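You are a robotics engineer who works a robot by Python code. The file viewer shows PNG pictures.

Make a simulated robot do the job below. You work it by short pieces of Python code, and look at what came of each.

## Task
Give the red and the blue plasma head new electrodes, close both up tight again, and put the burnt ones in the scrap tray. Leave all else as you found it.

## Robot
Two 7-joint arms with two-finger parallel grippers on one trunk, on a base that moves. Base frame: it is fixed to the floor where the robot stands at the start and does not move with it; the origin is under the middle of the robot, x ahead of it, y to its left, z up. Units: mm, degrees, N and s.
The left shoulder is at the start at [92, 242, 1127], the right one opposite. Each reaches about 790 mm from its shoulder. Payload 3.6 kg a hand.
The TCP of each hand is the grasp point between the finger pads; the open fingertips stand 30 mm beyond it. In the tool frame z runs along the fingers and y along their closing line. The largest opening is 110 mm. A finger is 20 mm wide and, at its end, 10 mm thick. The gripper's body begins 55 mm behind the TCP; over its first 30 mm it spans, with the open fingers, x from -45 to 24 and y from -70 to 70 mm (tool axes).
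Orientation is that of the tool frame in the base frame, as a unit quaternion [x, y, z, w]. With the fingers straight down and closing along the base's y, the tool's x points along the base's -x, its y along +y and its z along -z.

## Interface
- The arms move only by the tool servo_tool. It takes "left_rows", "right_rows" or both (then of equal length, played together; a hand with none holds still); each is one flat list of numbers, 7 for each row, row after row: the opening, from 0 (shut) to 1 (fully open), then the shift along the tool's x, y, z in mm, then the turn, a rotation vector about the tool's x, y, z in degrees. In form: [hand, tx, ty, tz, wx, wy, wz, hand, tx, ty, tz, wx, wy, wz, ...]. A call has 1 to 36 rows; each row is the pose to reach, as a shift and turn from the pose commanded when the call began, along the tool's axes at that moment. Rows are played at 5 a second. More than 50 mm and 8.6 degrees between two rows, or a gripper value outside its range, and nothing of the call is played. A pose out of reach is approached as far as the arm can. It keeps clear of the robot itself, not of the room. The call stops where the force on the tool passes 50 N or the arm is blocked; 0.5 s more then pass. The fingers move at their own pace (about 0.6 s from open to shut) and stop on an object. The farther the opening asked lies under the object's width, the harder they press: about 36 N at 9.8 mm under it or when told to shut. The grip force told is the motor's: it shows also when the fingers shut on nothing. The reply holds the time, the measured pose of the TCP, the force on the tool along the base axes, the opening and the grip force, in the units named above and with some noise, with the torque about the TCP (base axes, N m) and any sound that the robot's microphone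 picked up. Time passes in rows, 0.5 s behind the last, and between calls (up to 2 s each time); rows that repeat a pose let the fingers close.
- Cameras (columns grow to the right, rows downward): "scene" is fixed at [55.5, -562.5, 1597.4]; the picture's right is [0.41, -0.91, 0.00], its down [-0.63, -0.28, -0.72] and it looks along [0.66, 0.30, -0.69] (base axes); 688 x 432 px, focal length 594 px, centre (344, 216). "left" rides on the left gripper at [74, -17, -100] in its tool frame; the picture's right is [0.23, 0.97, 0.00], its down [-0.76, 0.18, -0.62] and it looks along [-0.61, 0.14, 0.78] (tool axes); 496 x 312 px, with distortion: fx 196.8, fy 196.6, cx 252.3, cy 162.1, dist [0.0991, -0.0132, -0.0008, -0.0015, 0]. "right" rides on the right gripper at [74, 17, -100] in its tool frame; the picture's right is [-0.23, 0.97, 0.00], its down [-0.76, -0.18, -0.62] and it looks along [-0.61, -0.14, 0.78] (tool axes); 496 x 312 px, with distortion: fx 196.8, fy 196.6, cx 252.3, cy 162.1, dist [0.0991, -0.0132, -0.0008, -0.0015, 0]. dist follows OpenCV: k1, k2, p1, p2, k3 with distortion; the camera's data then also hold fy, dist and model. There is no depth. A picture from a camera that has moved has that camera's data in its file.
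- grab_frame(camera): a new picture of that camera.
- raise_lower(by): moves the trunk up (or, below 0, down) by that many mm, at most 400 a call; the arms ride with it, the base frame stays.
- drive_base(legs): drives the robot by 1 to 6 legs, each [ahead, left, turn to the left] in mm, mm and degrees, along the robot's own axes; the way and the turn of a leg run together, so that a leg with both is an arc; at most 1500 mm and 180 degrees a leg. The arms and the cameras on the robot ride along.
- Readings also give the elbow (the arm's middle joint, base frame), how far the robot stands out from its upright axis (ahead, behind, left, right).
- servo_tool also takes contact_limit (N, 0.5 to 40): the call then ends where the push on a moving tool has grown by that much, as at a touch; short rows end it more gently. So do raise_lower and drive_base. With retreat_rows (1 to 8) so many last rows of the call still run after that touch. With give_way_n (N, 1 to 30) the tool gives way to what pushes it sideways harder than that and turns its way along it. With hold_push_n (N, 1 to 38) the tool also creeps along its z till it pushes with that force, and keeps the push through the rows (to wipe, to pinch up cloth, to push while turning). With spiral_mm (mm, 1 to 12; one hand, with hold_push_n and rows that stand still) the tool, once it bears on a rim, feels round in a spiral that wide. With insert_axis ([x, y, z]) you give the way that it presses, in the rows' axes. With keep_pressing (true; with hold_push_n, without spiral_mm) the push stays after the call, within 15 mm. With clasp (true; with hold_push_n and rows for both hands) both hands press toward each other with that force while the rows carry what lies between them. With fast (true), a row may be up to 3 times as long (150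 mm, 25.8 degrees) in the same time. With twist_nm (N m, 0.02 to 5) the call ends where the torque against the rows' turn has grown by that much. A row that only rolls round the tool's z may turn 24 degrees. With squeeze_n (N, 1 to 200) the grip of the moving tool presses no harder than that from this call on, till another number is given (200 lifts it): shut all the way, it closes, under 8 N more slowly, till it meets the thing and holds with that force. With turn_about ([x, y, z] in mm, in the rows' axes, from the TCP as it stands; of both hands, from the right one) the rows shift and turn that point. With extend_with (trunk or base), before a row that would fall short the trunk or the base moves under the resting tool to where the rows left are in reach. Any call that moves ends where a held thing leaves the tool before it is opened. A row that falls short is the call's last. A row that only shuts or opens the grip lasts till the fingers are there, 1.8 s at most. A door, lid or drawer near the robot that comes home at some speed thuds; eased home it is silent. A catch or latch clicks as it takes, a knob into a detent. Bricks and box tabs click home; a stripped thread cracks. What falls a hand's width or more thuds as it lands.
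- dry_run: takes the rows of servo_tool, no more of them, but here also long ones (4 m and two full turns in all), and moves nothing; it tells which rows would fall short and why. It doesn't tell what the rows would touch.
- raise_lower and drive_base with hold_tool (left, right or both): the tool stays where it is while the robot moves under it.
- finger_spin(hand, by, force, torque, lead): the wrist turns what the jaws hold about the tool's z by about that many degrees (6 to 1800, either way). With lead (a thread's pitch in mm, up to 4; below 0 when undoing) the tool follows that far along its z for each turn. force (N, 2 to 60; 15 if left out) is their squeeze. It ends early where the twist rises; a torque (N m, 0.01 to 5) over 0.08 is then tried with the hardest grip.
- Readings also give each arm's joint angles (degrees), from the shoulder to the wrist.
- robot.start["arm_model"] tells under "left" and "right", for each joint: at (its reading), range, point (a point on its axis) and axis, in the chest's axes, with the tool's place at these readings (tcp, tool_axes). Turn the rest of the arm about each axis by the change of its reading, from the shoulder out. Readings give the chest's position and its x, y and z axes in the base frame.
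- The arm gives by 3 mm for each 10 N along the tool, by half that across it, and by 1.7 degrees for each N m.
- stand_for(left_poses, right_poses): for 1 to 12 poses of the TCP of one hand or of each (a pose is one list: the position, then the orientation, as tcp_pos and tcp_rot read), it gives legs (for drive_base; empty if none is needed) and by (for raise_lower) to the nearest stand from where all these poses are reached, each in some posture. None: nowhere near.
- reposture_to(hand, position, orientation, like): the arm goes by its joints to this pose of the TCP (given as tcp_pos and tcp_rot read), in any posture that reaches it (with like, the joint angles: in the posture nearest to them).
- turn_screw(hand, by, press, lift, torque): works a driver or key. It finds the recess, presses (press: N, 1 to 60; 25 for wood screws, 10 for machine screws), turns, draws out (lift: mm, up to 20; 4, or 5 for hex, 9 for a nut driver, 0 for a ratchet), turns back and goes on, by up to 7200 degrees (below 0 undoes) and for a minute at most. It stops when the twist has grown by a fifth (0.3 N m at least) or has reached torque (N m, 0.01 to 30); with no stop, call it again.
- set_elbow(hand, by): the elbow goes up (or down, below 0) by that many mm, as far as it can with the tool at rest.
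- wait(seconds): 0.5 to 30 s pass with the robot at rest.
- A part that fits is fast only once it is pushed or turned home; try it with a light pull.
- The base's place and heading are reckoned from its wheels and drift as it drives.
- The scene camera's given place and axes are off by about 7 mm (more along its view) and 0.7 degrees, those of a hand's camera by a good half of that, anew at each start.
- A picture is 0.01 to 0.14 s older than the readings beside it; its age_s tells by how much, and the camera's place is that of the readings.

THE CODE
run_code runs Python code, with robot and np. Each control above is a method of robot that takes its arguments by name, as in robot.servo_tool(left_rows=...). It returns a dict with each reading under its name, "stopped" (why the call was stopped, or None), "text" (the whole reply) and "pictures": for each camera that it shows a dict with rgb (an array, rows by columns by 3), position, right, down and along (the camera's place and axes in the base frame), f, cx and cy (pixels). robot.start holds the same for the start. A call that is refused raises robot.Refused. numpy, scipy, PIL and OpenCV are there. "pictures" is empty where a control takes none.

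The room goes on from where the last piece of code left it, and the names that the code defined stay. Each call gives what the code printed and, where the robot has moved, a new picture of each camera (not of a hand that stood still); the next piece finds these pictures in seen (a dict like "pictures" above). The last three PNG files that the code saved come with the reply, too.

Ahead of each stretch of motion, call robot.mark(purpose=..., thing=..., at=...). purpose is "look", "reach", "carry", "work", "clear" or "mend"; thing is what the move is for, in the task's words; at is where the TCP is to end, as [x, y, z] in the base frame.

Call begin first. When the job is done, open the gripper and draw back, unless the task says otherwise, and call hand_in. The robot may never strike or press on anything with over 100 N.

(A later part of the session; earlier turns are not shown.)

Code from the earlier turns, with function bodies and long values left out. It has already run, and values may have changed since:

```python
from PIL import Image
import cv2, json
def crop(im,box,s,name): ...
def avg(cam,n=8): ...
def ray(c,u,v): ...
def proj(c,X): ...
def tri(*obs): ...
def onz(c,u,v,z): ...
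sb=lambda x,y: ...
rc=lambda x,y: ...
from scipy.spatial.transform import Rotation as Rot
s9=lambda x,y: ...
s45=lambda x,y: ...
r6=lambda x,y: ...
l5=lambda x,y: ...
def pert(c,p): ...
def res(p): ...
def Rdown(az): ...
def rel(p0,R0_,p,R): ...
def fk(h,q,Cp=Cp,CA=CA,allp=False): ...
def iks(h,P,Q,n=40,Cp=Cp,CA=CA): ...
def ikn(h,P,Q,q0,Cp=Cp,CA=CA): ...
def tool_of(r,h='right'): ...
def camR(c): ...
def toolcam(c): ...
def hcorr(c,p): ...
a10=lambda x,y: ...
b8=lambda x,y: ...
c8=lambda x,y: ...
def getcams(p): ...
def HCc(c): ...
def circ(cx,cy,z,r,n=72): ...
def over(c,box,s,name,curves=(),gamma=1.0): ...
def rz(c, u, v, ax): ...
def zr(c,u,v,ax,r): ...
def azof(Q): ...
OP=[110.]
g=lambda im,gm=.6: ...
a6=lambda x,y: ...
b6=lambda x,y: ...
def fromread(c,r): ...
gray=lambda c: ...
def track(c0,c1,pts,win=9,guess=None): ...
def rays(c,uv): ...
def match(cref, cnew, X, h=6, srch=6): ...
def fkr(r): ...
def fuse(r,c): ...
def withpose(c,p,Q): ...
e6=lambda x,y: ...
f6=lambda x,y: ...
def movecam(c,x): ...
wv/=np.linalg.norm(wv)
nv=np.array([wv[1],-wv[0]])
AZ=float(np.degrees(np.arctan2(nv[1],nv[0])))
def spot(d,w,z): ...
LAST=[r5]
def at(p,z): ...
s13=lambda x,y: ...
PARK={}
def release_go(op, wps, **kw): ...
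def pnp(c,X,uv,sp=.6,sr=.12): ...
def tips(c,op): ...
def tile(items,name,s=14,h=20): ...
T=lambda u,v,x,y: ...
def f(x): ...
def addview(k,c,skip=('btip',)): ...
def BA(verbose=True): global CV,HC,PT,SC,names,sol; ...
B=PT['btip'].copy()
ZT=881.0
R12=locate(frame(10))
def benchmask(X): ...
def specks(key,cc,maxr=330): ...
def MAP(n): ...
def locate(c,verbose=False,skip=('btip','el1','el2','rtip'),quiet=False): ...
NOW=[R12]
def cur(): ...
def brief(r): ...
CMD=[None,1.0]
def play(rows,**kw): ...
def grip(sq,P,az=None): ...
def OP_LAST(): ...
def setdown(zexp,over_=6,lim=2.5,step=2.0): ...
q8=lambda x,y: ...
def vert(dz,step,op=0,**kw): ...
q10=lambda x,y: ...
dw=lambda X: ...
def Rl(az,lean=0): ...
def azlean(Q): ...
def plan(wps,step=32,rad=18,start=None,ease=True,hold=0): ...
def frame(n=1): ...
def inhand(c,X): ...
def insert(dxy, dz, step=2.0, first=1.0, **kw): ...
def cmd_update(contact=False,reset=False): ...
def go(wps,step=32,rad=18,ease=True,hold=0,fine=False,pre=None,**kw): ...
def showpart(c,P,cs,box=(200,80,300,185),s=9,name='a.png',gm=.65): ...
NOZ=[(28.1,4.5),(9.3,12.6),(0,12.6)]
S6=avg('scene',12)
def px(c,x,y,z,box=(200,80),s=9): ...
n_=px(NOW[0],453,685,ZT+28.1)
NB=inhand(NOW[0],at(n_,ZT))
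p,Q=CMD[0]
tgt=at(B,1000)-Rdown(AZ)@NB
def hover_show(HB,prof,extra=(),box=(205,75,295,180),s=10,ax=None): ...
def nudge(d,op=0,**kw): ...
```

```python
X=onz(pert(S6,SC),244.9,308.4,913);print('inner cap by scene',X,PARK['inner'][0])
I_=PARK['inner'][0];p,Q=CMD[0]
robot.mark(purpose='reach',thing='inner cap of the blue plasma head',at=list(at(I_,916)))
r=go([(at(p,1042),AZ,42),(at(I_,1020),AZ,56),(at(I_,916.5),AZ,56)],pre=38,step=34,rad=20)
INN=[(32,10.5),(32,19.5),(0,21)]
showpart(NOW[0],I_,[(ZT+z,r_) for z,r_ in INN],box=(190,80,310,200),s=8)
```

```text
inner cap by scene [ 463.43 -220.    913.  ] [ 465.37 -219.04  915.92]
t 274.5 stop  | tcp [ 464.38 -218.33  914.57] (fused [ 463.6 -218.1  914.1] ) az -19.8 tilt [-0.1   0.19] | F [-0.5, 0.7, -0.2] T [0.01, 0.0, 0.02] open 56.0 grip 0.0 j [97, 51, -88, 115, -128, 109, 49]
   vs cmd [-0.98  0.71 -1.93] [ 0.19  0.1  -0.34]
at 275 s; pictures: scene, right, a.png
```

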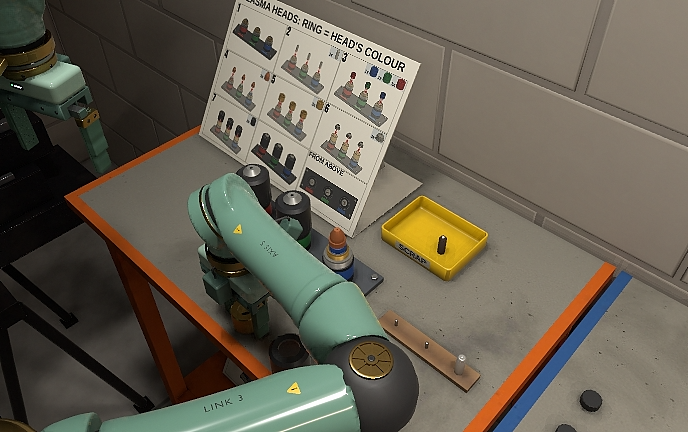

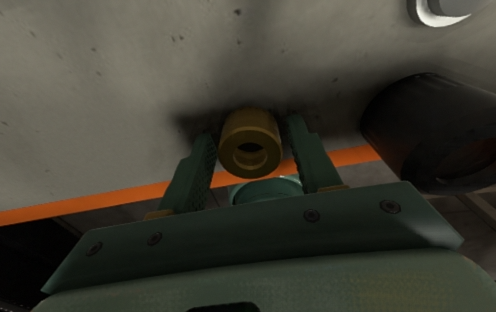

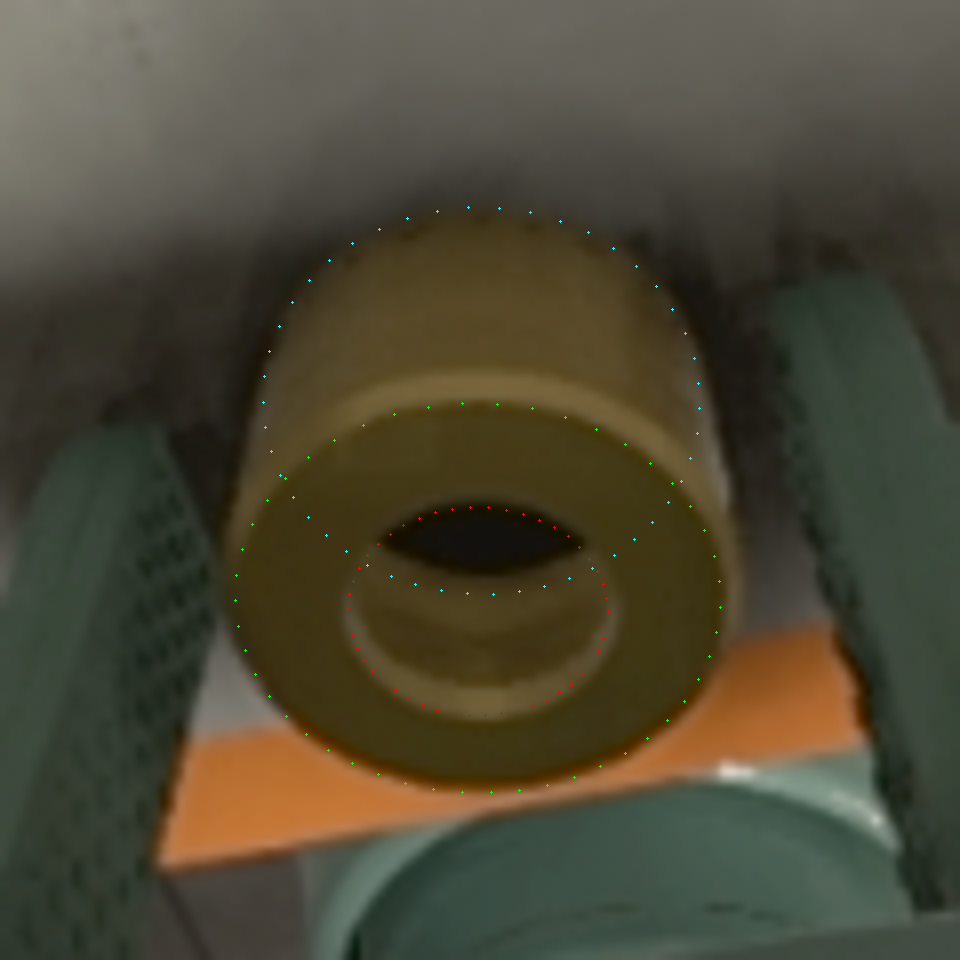

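```python
i_=I_-np.r_[wv*.25,0]
robot.mark(purpose='carry',thing='inner cap of the blue plasma head',at=list(at(B,988)))
p,Q=cur();l=rel(p,Q,at(i_,916.5),Rdown(AZ))
r=play([50/110]+l+[0]+l+[0]+l,squeeze_n=20);OP[0]=0
IB=inhand(NOW[0],at(i_,ZT));IB[1]=0.2;print(IB)
p,Q=CMD[0];tgt=at(B,984)-Rdown(AZ)@IB
r=go([(at(p,1044),AZ,0),(at(tgt,1050),AZ,0),(tgt,AZ,0)],rad=16,step=30)
off=hover_show(IB,INN,[(990.8,4.5),(952,16.8)],box=(190,70,310,190),s=8)
```

```text
t 275.8 stop  | tcp [ 465.46 -220.07  916.16] (fused [ 464.7 -219.5  915.6] ) az -19.3 tilt [ 0.17 -0.12] | F [0.29, 0.86, 1.47] T [0.05, 0.04, 0.0] open 41.8 grip 18.6 j [97, 51, -88, 115, -129, 109, 48]
   vs cmd [-0.61 -0.24 -1.89] [ 0.02 -0.09 -0.05]
[-0.56  0.2  35.16]
t 278.8 stop  | tcp [ 593.76 -306.99 1018.05] (fused [ 593.5 -307.4 1018.1] ) az -19.3 tilt [ 0.12 -0.15] | F [-0.7, -0.2, -1.4] T [0.02, 0.0, 0.01] open 41.8 grip 18.9 j [113, 43, -94, 75, -123, 119, 11]
   vs cmd [ 1.17 -0.07 -1.11] [-0.15 -0.12  0.2 ]
   located 25 of 26 tcp [ 593.79 -307.02 1018.05] az -19.3 tilt [ 0.1  -0.14] shift [ 0.25  0.39 -0.09] rms 0.10
foot [ 593.26 -307.1   982.89] off [ 1.27 -0.18]
at 279 s; pictures: scene, right, a.png
```

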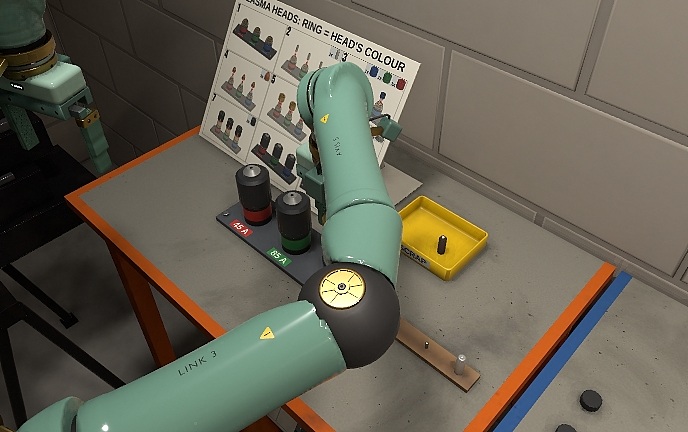

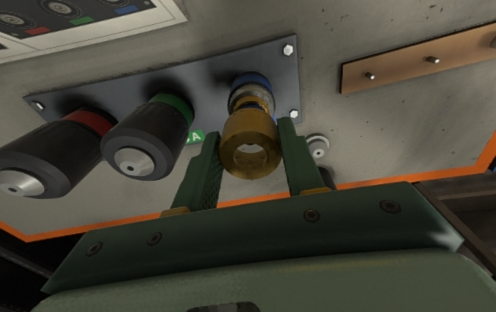

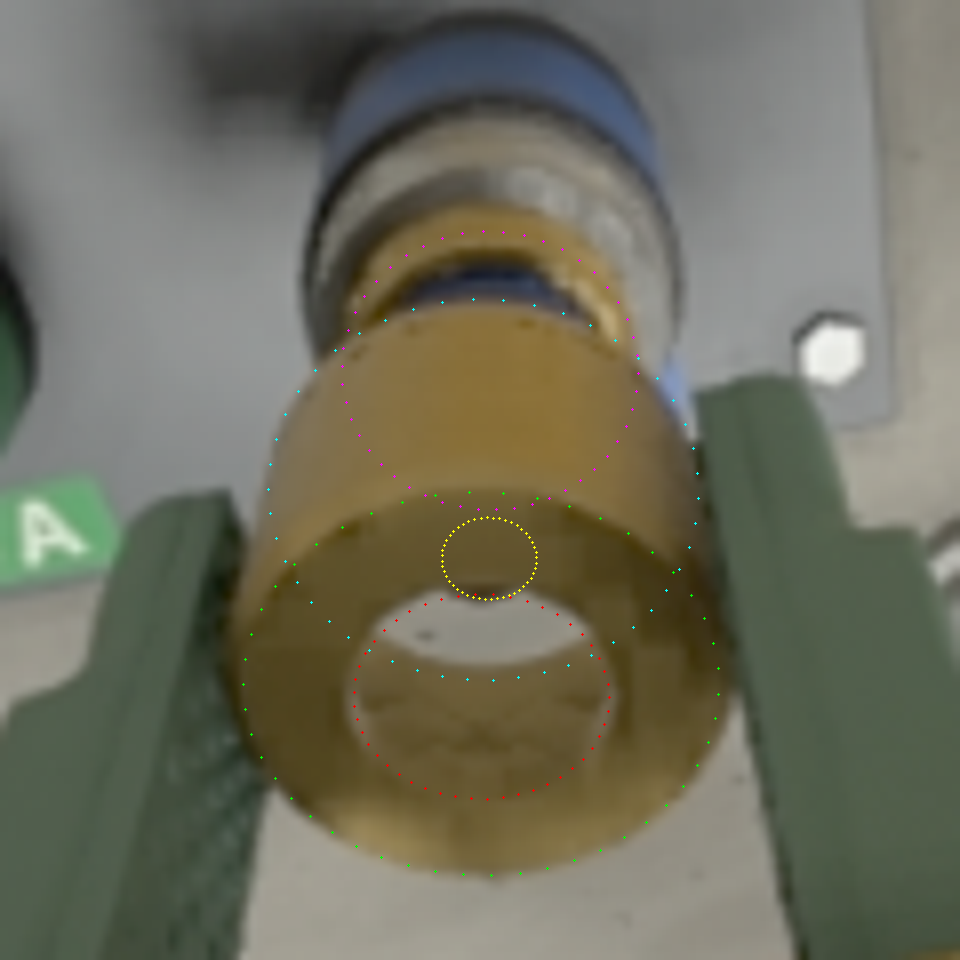

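```python
robot.mark(purpose='work',thing='inner cap of the blue plasma head',at=list(at(B,986)))
r=insert((-.5,.2),38,step=3,first=2,contact_limit=4)
off=hover_show(IB,INN,[(990.8,4.5)],box=(190,70,310,190),s=8)
```

```text
t 282.0 stop stopped in row 13 (right hand): the force on the tool change | tcp [ 592.78 -307.11  984.62] (fused [ 592.8 -307.6  984.8] ) az -19.3 tilt [ 0.14 -0.19] | F [-0.7, -2.2, -0.8] T [0.01, -0.02, 0.05] open 41.8 grip 18.8 j [109, 44, -93, 77, -124, 114, 14]
   located 27 of 27 tcp [ 592.77 -307.11  984.62] az -19.3 tilt [ 0.14 -0.2 ] shift [ 0.01  0.53 -0.2 ] rms 0.10
foot [ 592.27 -307.24  949.46] off [ 0.28 -0.31]
at 282 s; pictures: scene, right, a.png
```

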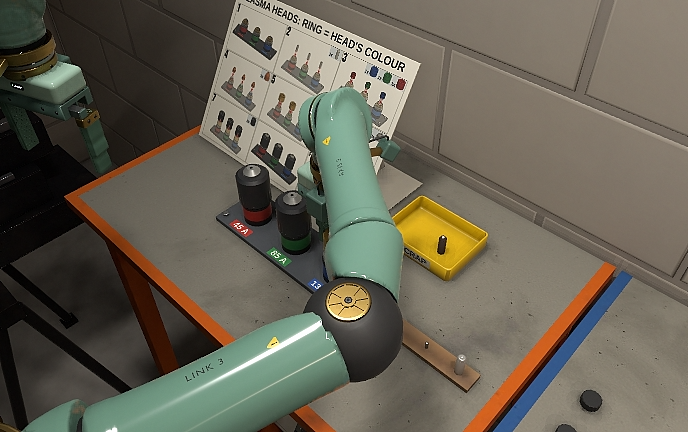

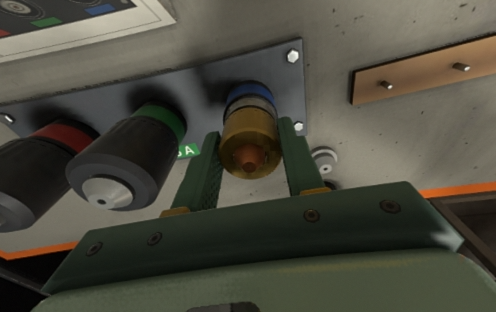

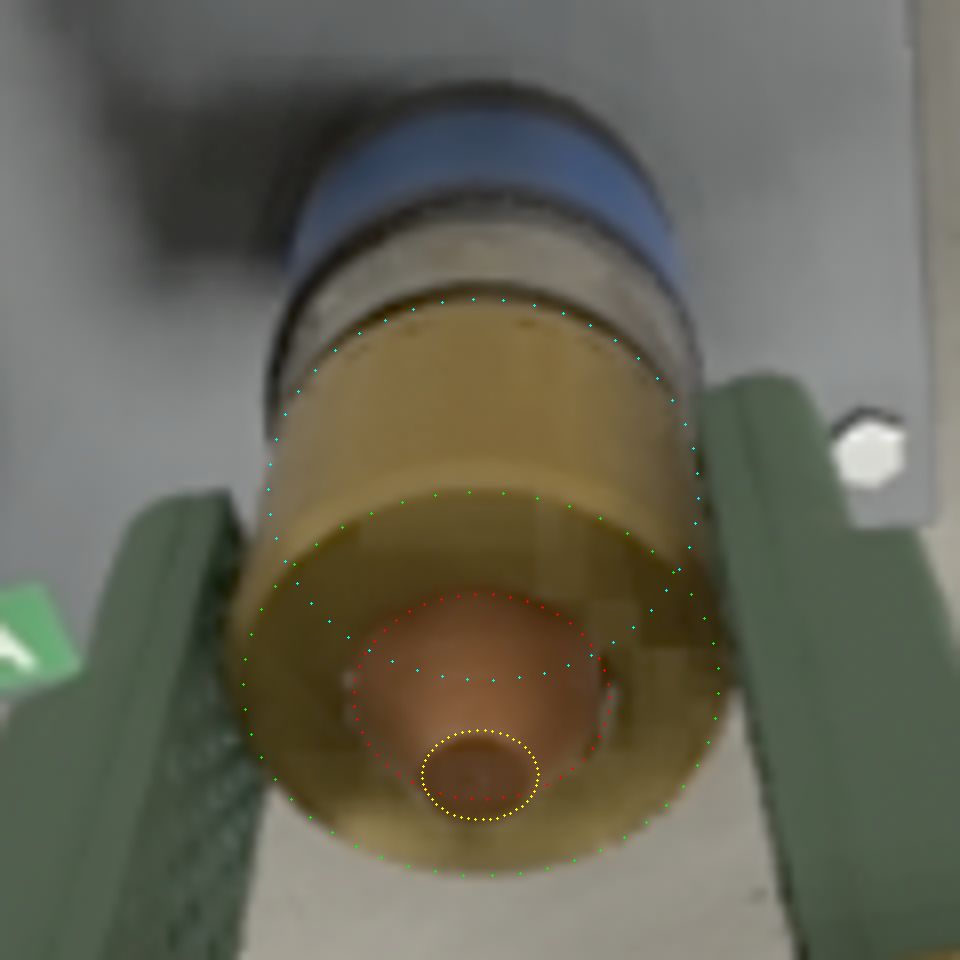

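```python
robot.mark(purpose='work',thing='inner cap of the blue plasma head',at=list(at(B,979.5)))
r=robot.finger_spin(hand='right',by=1620,force=15,torque=0.5,lead=1.5);brief(r);cmd_update(reset=True);OP[0]=r['right_opening']
showpart(NOW[0],B,[(944.3+z,r_) for z,r_ in INN]+[(990.8,4.5)],box=(190,70,310,190),s=8)
```

```text
t 342.5 stop  | tcp [ 591.99 -307.02  980.62] (fused [ 591.5 -306.9  980.4] ) az -170.2 tilt [-0.49 -0.23] | F [0.11, 0.25, -0.1] T [0.01, 0.01, -0.01] open 63.7 grip 0.1 j [100, 44, -78, 77, -138, 125, 159]
   >> ['fingers rolled: 1050.0', 'strokes: 7']
at 343 s; pictures: scene, right, a.png
```

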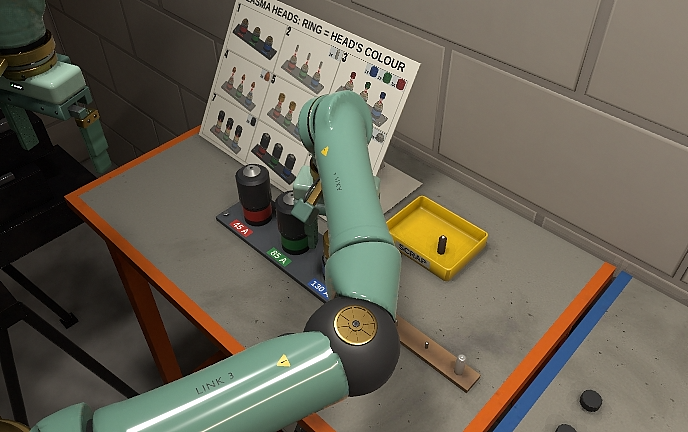

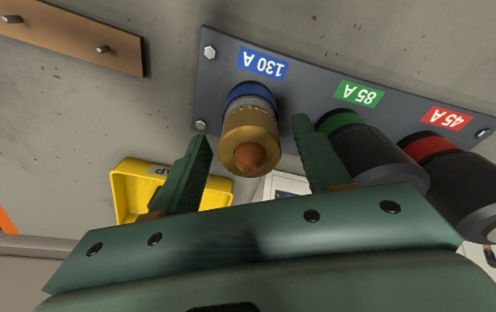

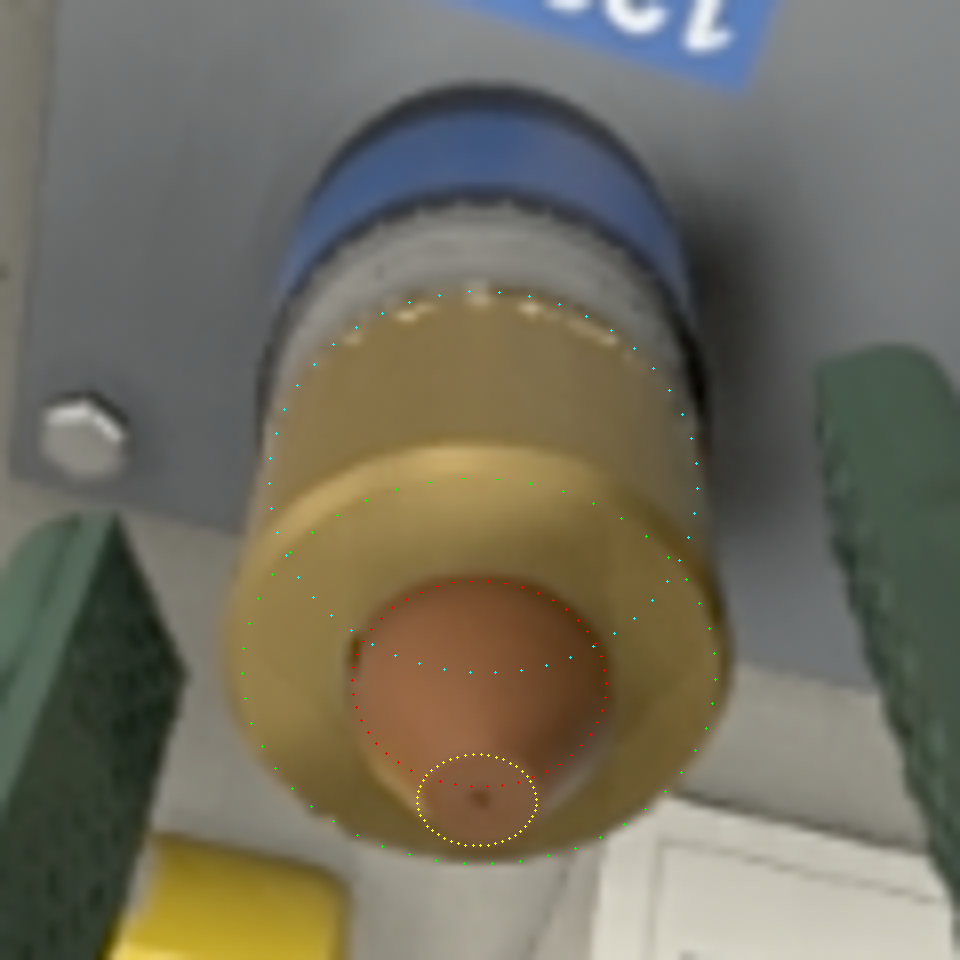

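```python
r=robot.finger_spin(hand='right',by=720,force=15,torque=0.5,lead=1.5);brief(r);cmd_update(reset=True);OP[0]=r['right_opening']
showpart(NOW[0],B,[(944.3+z,r_) for z,r_ in INN]+[(990.8,4.5)],box=(190,70,310,190),s=8)
```

```text
t 376.3 stop the twist at the wrist rose to the torque asked for | tcp [ 590.79 -306.96  982.14] (fused [ 590.9 -307.1  982.1] ) az -22.7 tilt [-0.52  0.2 ] | F [-0.2, -0.13, -0.08] T [0.01, 0.02, 0.0] open 63.7 grip 0.1 j [112, 44, -97, 77, -119, 112, 19]
   >> ['fingers rolled: 208.0', 'strokes: 4', 'stopped: the twist at the wrist rose to the torque asked for']
at 376 s; pictures: scene, right, a.png
```

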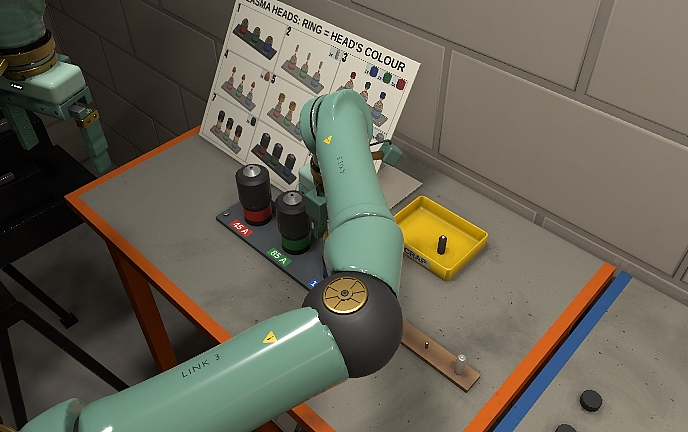

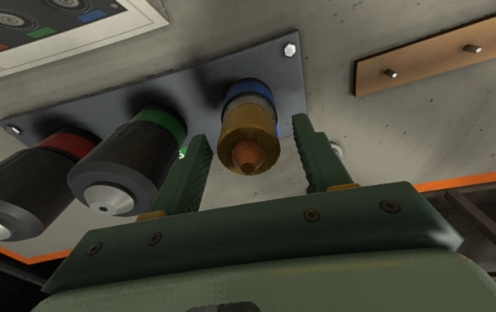

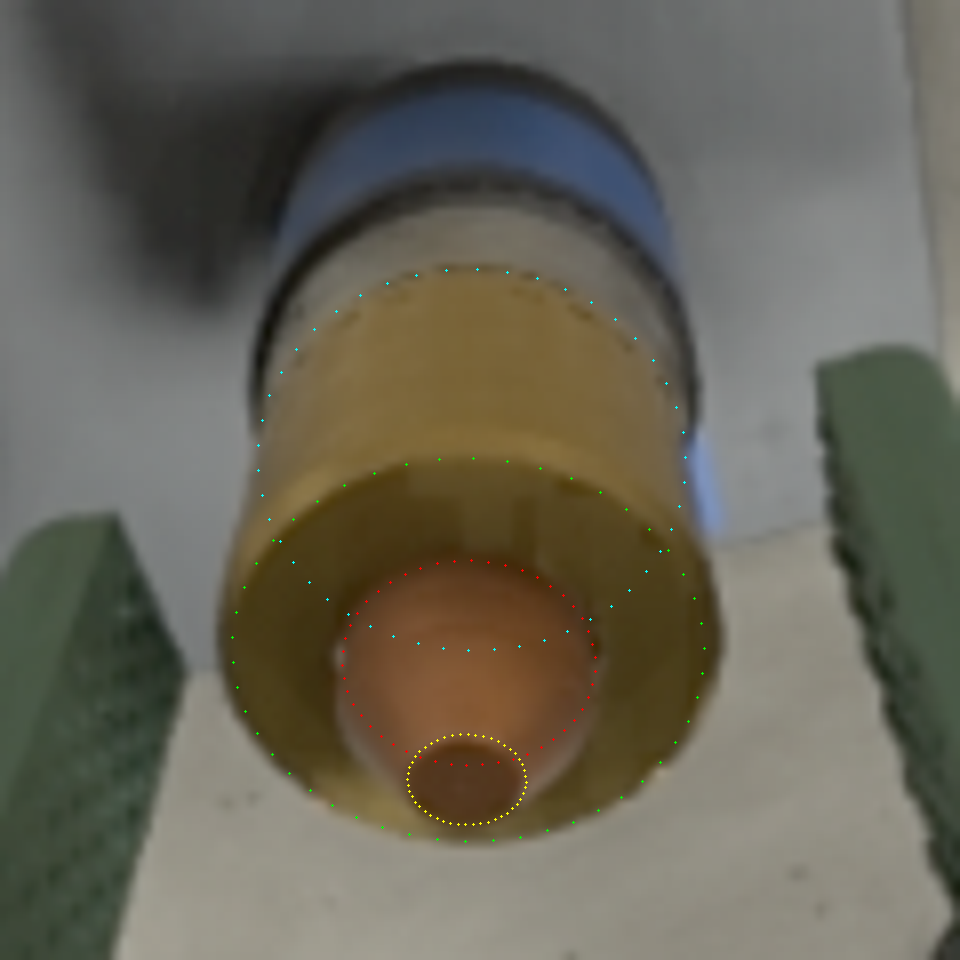

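```python
R30=locate(frame(20))
def rect(c,ax,z,half=26,s=12,gm=.6):
    t=np.arange(-half,half,1/s);gx,gy=np.meshgrid(t,t)
    W=np.c_[ax[0]-gy.ravel()*nv[0]-gx.ravel()*wv[0],ax[1]-gy.ravel()*nv[1]-gx.ravel()*wv[1],np.full(gx.size,z)]
    m=proj(HCc(c),W).astype(np.float32).reshape(len(t),len(t),2)
    im=g(cv2.remap(c['rgb'],m[...,0],m[...,1],cv2.INTER_CUBIC),gm).copy();return im
def ringdraw(im,rs,half=26,s=12):
    for r_ in rs:
        for a in np.linspace(0,2*np.pi,60): cv2.circle(im,(int(half*s+r_*s*np.cos(a)),int(half*s+r_*s*np.sin(a))),1,(255,0,0),-1)
    return im
A_=ringdraw(rect(R12,B,976.3),[19.5,10.5]);B_=ringdraw(rect(R30,B,976.3),[19.5,10.5])
Image.fromarray(np.hstack([A_,B_])).save('a.png')
for im in(A_,B_):
    col=im[:,290:335].astype(float).mean((1,2));d=np.abs(np.gradient(cv2.GaussianBlur(col[:,None],(0,0),3)[:,0]))
    print([(a+int(d[a:b].argmax())-312)/12 for a,b in((62,110),(520,580))])
```

```text
located 20 of 21 tcp [ 590.79 -306.94  982.13] az -22.7 tilt [-0.51  0.19] shift [-0.1   0.18  0.02] rms 0.12
[-19.416666666666668, 19.666666666666668]
[-19.5, 19.75]
at 376 s; pictures: a.png
```

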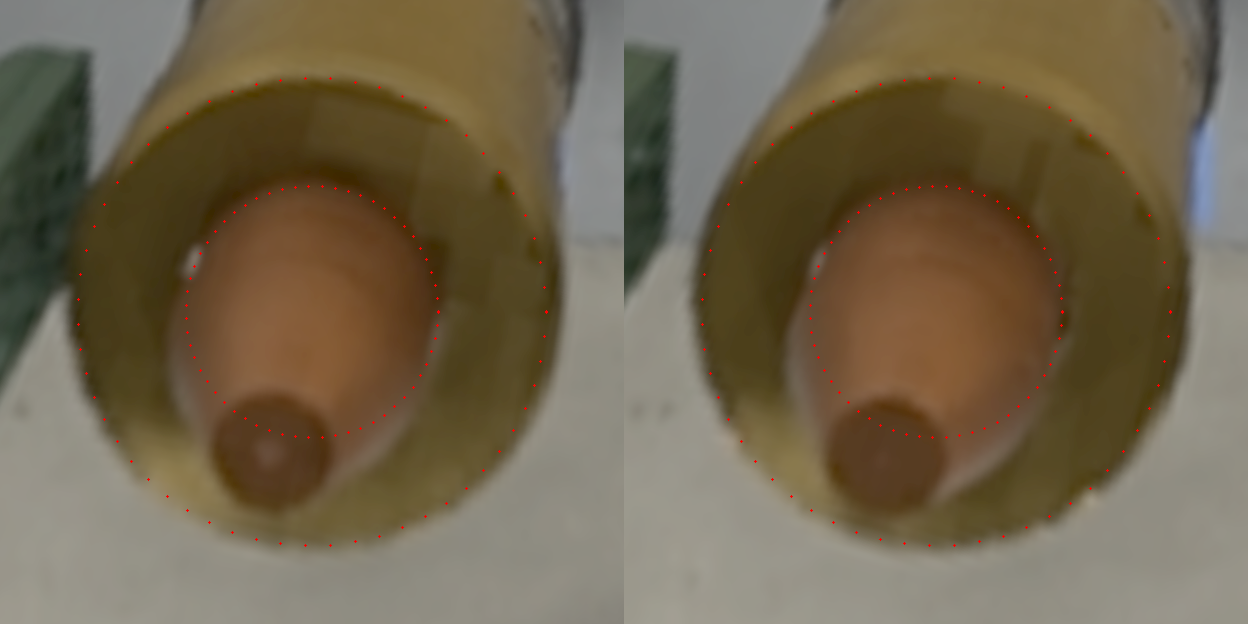

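```python
S_=np.array([481.5,-341.8,0]);p,Q=CMD[0]
robot.mark(purpose='reach',thing='shield of the blue plasma head',at=list(at(S_,919)))
r=go([(at(p,1042),AZ,56),(at(S_,1020),AZ,44),(at(S_,919.3),AZ,44)],step=34,rad=20)
SH=[(22.3,7),(6.4,17.7),(0,17.7)]
showpart(NOW[0],S_,[(ZT+z,r_) for z,r_ in SH],box=(200,80,300,185),s=9)
```

```text
t 378.7 stop  | tcp [ 482.22 -341.72  918.66] (fused [ 481.7 -341.8  918.2] ) az -19.6 tilt [-0.11  0.07] | F [-0.2, 0.2, -0.5] T [-0.01, 0.01, 0.02] open 44.0 grip 0.1 j [106, 65, -98, 108, -122, 103, 30]
   vs cmd [ 0.72  0.08 -0.64] [ 0.07  0.11 -0.14]
at 379 s; pictures: scene, right, a.png
```

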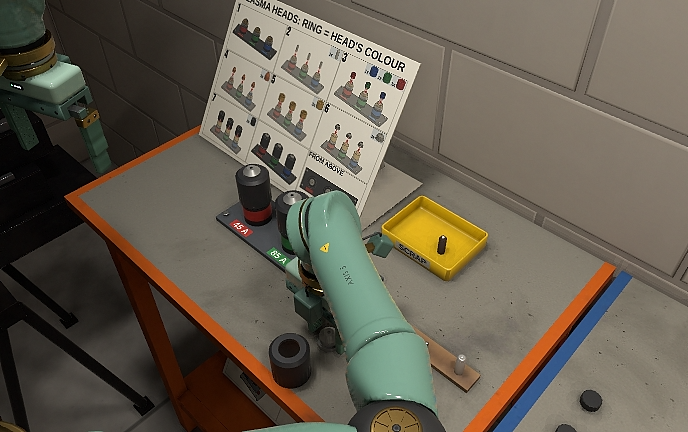

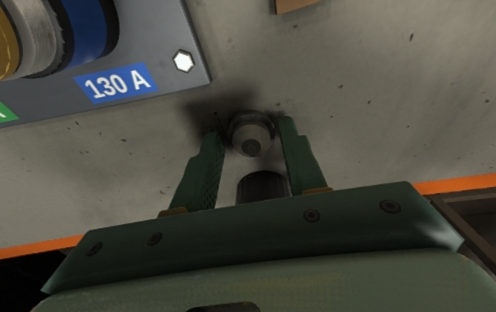

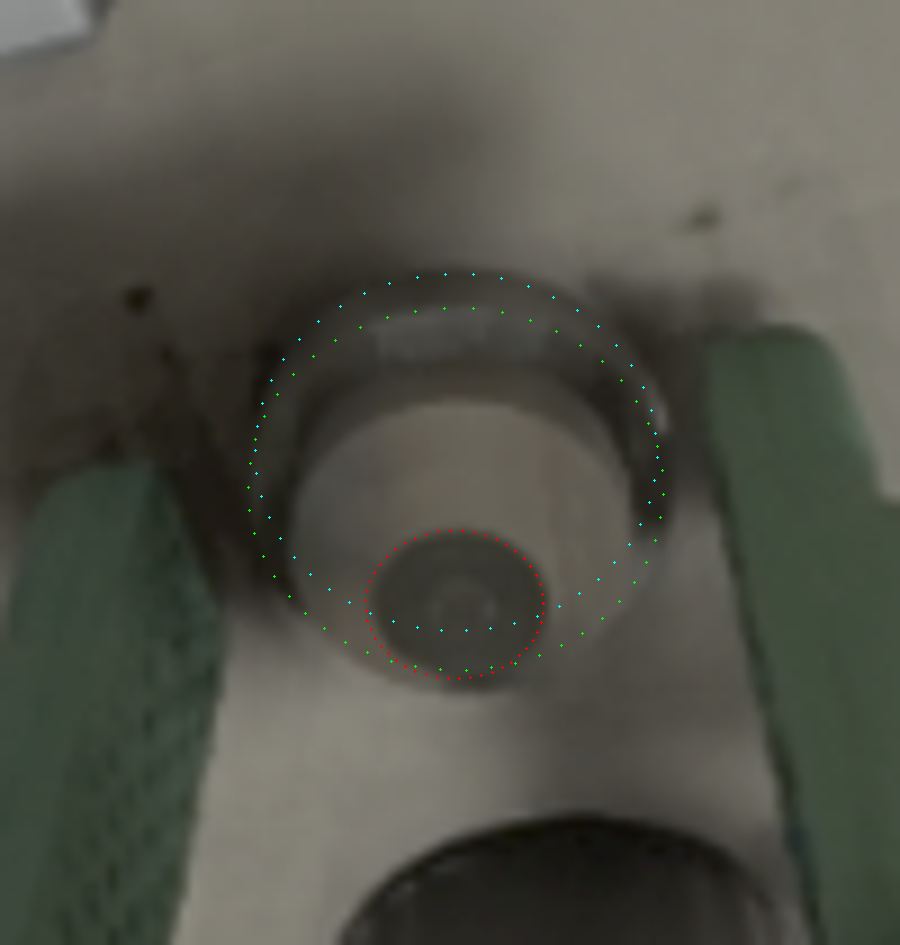

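```python
s_=px(NOW[0],460,606,ZT+22.3);print(s_)
robot.mark(purpose='carry',thing='shield of the blue plasma head',at=list(at(B,1014.5)))
p,Q=cur();l=rel(p,Q,at(s_,919.2),Rdown(AZ))
r=play([0]+l+[0]+l,squeeze_n=12);OP[0]=0
assert 26<r['right_opening']<30
SB=inhand(NOW[0],at(s_,ZT));SB[1]=0.2;print(SB)
p,Q=CMD[0];tgt=at(B,991)-Rdown(AZ)@SB
r=go([(at(p,1046),AZ,0),(at(tgt,1050),AZ,0),(tgt,AZ,0)],rad=16,step=30)
off=hover_show(SB,SH,[(976.3,19.5)],box=(200,70,300,175),s=9)
```

```text
[ 481.38 -342.19  903.3 ]
t 379.7 stop  | tcp [ 481.26 -341.79  919.88] (fused [ 480.5 -341.5  919.7] ) az -19.6 tilt [ 0.48 -0.14] | F [0.1, -0.2, 0.2] T [-0.01, 0.01, -0.01] open 31.6 grip 0.1 j [106, 66, -98, 108, -122, 103, 30]
   vs cmd [0.23 0.45 0.37] [-0.11 -0.42 -0.2 ]
Traceback (most recent call last):
  File "code71", line 6, in <module>
    assert 26<r['right_opening']<30
           ^^^^^^^^^^^^^^^^^^^^^^^^
AssertionError
at 380 s; pictures: scene, right
```

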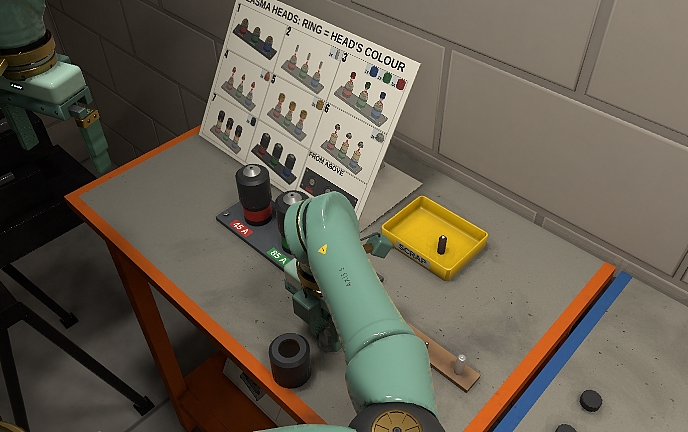

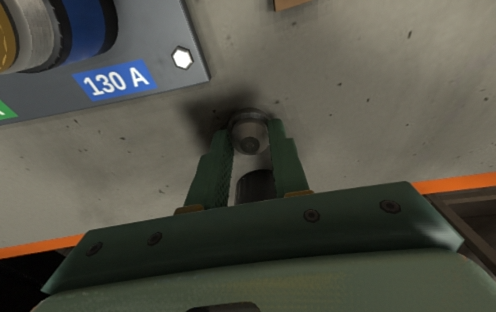

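```python
r=play([0,0,0,0,0,0,0],squeeze_n=12);OP[0]=0
assert 26<r['right_opening']<30 and r['right_grasp_force']>6
SB=inhand(NOW[0],at(s_,ZT));SB[1]=0.2;print(SB)
p,Q=CMD[0];tgt=at(B,991)-Rdown(AZ)@SB
r=go([(at(p,1046),AZ,0),(at(tgt,1050),AZ,0),(tgt,AZ,0)],rad=16,step=30)
off=hover_show(SB,SH,[(976.3,19.5)],box=(200,70,300,175),s=9)
```

```text
t 380.5 stop  | tcp [ 480.57 -341.42  919.77] (fused [ 479.8 -341.3  919.7] ) az -19.6 tilt [ 0.44 -0.16] | F [0.3, -0.3, 1.29] T [-0.03, 0.02, 0.01] open 27.4 grip 10.2 j [106, 66, -98, 109, -122, 103, 30]
   vs cmd [-0.54  0.65  0.12] [-0.09 -0.23 -0.14]
[ 0.71  0.2  38.77]
t 383.0 stop  | tcp [ 590.54 -307.36 1028.08] (fused [ 589.6 -307.2 1027.3] ) az -19.6 tilt [-0.1  -0.06] | F [1.3, -0.2, -0.3] T [0.02, 0.05, -0.02] open 27.4 grip 9.8 j [117, 43, -98, 75, -119, 117, 12]
   vs cmd [-0.85 -0.86 -1.7 ] [-0.06  0.1  -0.14]
   located 30 of 31 tcp [ 590.55 -307.37 1028.08] az -19.6 tilt [-0.1  -0.05] shift [ 0.91 -0.2   0.78] rms 0.13
foot [ 591.07 -307.83  989.31] off [-0.91 -0.91]
at 383 s; pictures: scene, right, a.png
```

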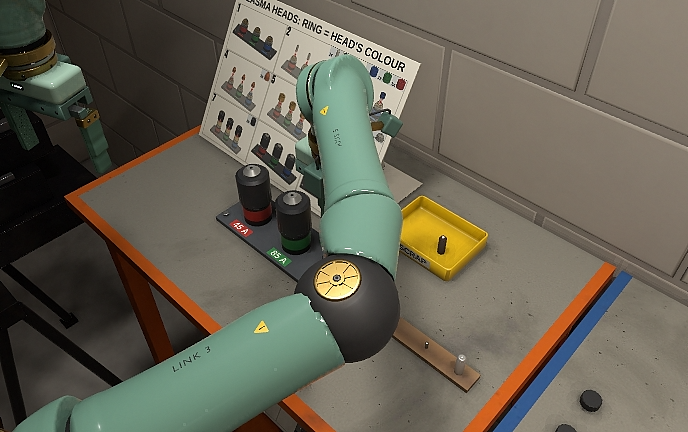

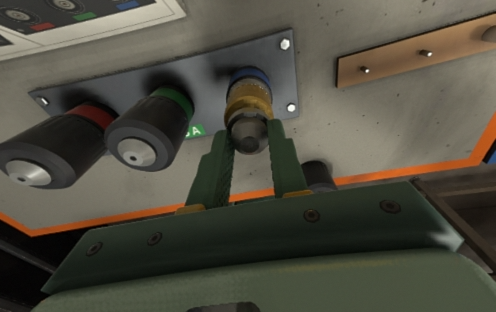

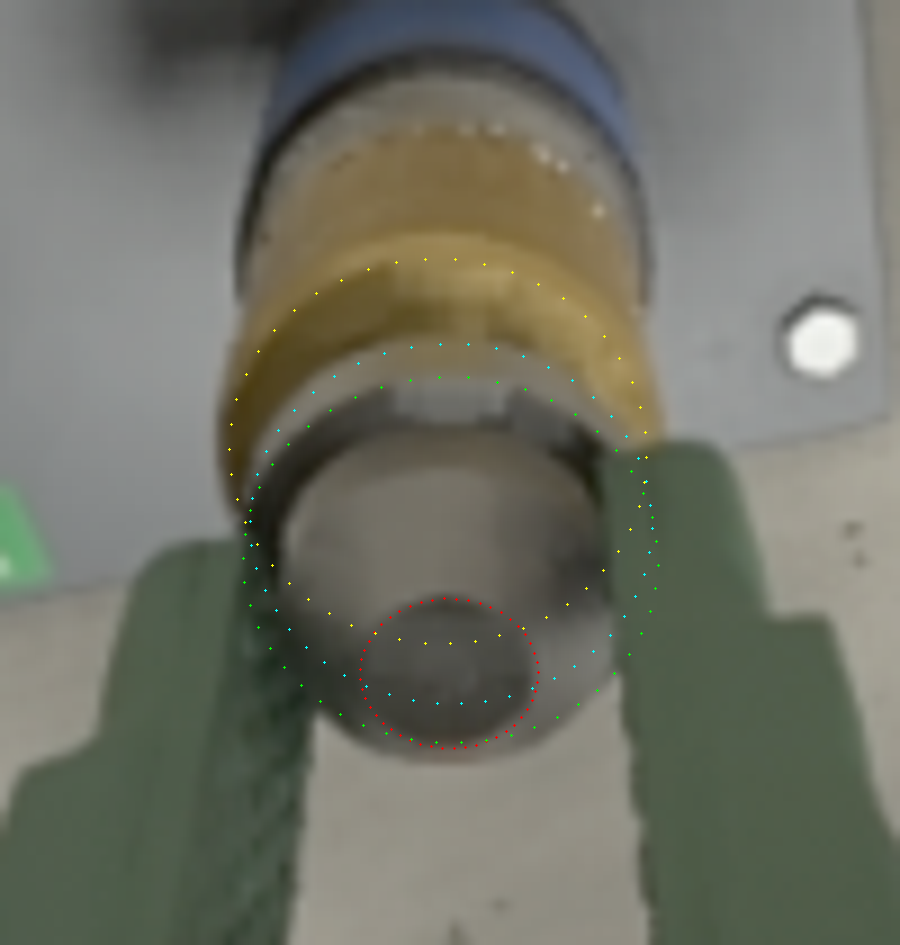

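```python
robot.mark(purpose='work',thing='shield of the blue plasma head',at=list(at(B,1015)))
r=insert((.9,.8),17,step=2.2,first=1.5,contact_limit=3)
off=hover_show(SB,SH,[(998.9,7)],box=(200,70,300,175),s=9)
```

```text
t 385.1 stop stopped in row 8 (right hand): the force on the tool changed | tcp [ 592.84 -305.81 1018.45] (fused [ 592.1 -305.7 1018.6] ) az -19.7 tilt [-0.08 -0.08] | F [-1.3, -0.9, 0.0] T [0.0, 0.06, 0.0] open 27.4 grip 10.3 j [116, 43, -98, 75, -120, 116, 13]
   located 33 of 34 tcp [ 592.86 -305.83 1018.45] az -19.7 tilt [-0.09 -0.07] shift [ 0.72 -0.1  -0.13] rms 0.11
foot [ 593.4  -306.3   979.68] off [1.41 0.63]
at 385 s; pictures: scene, right, a.png
```

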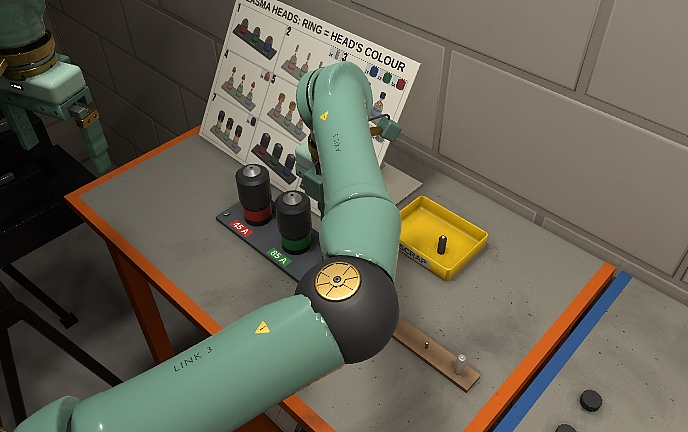

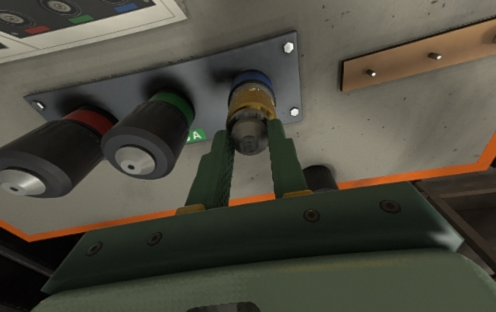

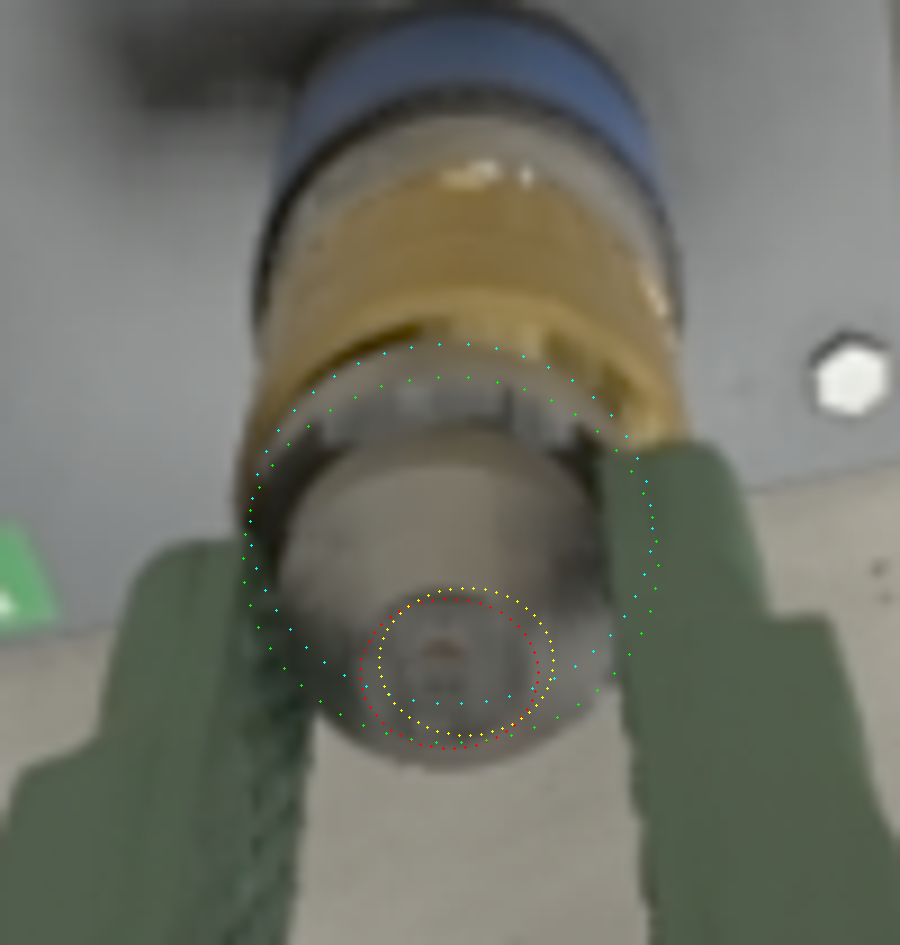

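```python
def cmd_update(contact=False,reset=False,var=1.):
    p,Q=cur()
    if reset or CMD[0] is None: CMD[0]=(p,Q);CMD[1]=1.;return
    pc,Qc=CMD[0];F=np.array(LAST[0]['right_contact_force'])
    if contact:
        pc=np.r_[pc[:2],p[2]-.3*max(F[2],0)];p=np.r_[p[:2]-.15*F[:2],pc[2]];var=1+(np.hypot(*F[:2])/1.5)**2
    v=CMD[1]+.1;K=v/(v+var);CMD[1]=v*(1-K)
    dr=Rot.from_matrix(Q@Qc.T).as_rotvec()
    print('   vs cmd',p-pc,np.degrees(dr),'K %.2f'%K)
    CMD[0]=(pc+K*(p-pc),Rot.from_rotvec(.7*K*dr).as_matrix()@Qc)
def play(rows,**kw):
    r=robot.servo_tool(right_rows=[float(x) for x in rows],**kw);brief(r)
    pc,Qc=CMD[0];A=np.array(rows,float).reshape(-1,7);l=A[-1,1:]
    CMD[0]=(pc+Qc@l[:3],Qc@Rot.from_rotvec(np.radians(l[3:])).as_matrix())
    fast=len(A)>1 and np.linalg.norm(np.diff(A[-4:,1:4],axis=0),axis=1).max()>8
    cmd_update(contact=bool(r['stopped']) or 'hold_push_n' in kw or np.linalg.norm(r['right_contact_force'])>3.2,var=5 if fast else 1)
    return r
CMD[0]=(cur()[0],CMD[0][1]);CMD[1]=.7
r=insert((-1.25,-.55),6,step=1.2,first=0.2,contact_limit=3)
off=hover_show(SB,SH,[(998.9,7)],box=(200,70,300,175),s=9)
```

```text
t 387.0 stop stopped in row 6 (right hand): the force on the tool changed | tcp [ 591.86 -305.92 1014.7 ] (fused [ 590.5 -305.4 1014.7] ) az -19.7 tilt [-0.04 -0.02] | F [0.1, -0.8, -0.2] T [-0.02, 0.01, 0.04] open 27.4 grip 9.9 j [115, 43, -97, 76, -120, 116, 14]
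   vs cmd [0.25 0.56 0.  ] [-0.01  0.01 -0.12] K 0.38
   located 31 of 32 tcp [ 591.86 -305.95 1014.7 ] az -19.7 tilt [-0.04 -0.02] shift [ 1.36 -0.55  0.04] rms 0.13
foot [ 592.43 -306.38  975.92] off [0.44 0.54]
at 387 s; pictures: scene, right, a.png
```

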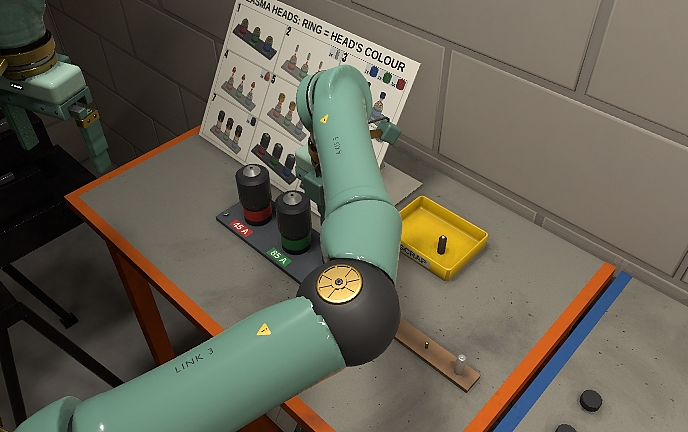

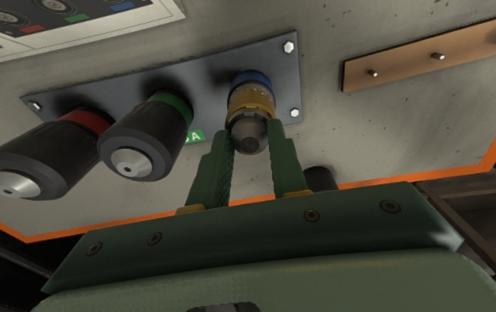

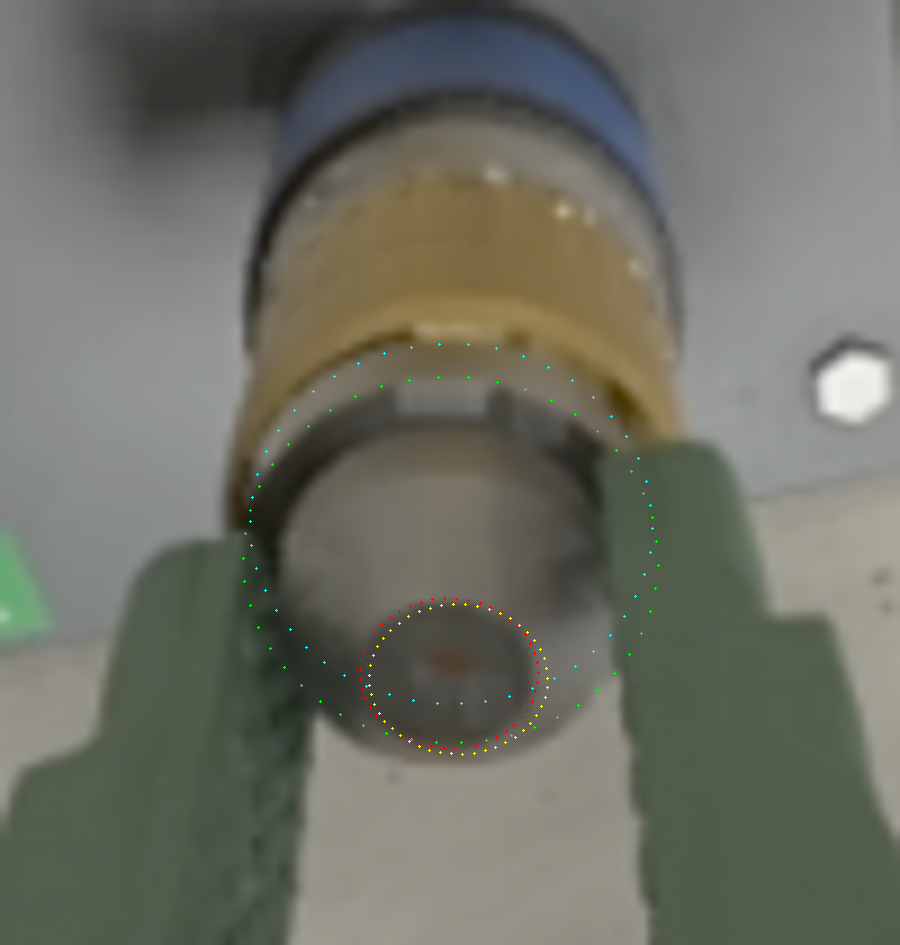

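```python
S7=avg('scene',8)
O_=np.array([418.,-316.3,0]);p,Q=CMD[0]
robot.mark(purpose='reach',thing='outer cap of the blue plasma head',at=list(at(O_,926)))
nd=list(Q.T@np.array([-.3,-.45,0]))
OP[0]=42
rows=[0]+nd+[0,0,0]+[42/110]+nd+[0,0,0]+plan([(at(p,1046),AZ,48),(at(O_,1030),AZ,70),(at(O_,927),AZ,70)],34,20,CMD[0])
r=play(rows);OP[0]=70
OUT=[(54,14.8),(54,22.5),(49,26.5),(0,25.5)]
showpart(NOW[0],O_,[(ZT+z,r_) for z,r_ in OUT],box=(180,70,320,210),s=7)
```

```text
t 390.1 stop  | tcp [ 416.6  -315.92  928.44] (fused [ 414.9 -315.3  928.4] ) az -19.3 tilt [0.16 0.02] | F [0.4, 0.2, -0.3] T [-0.01, -0.05, 0.02] open 70.0 grip 0.1 j [106, 71, -96, 125, -124, 106, 39]
   vs cmd [-1.4   0.38  1.44] [ 0.02 -0.16  0.24] K 0.11
at 390 s; pictures: scene, right, a.png
```

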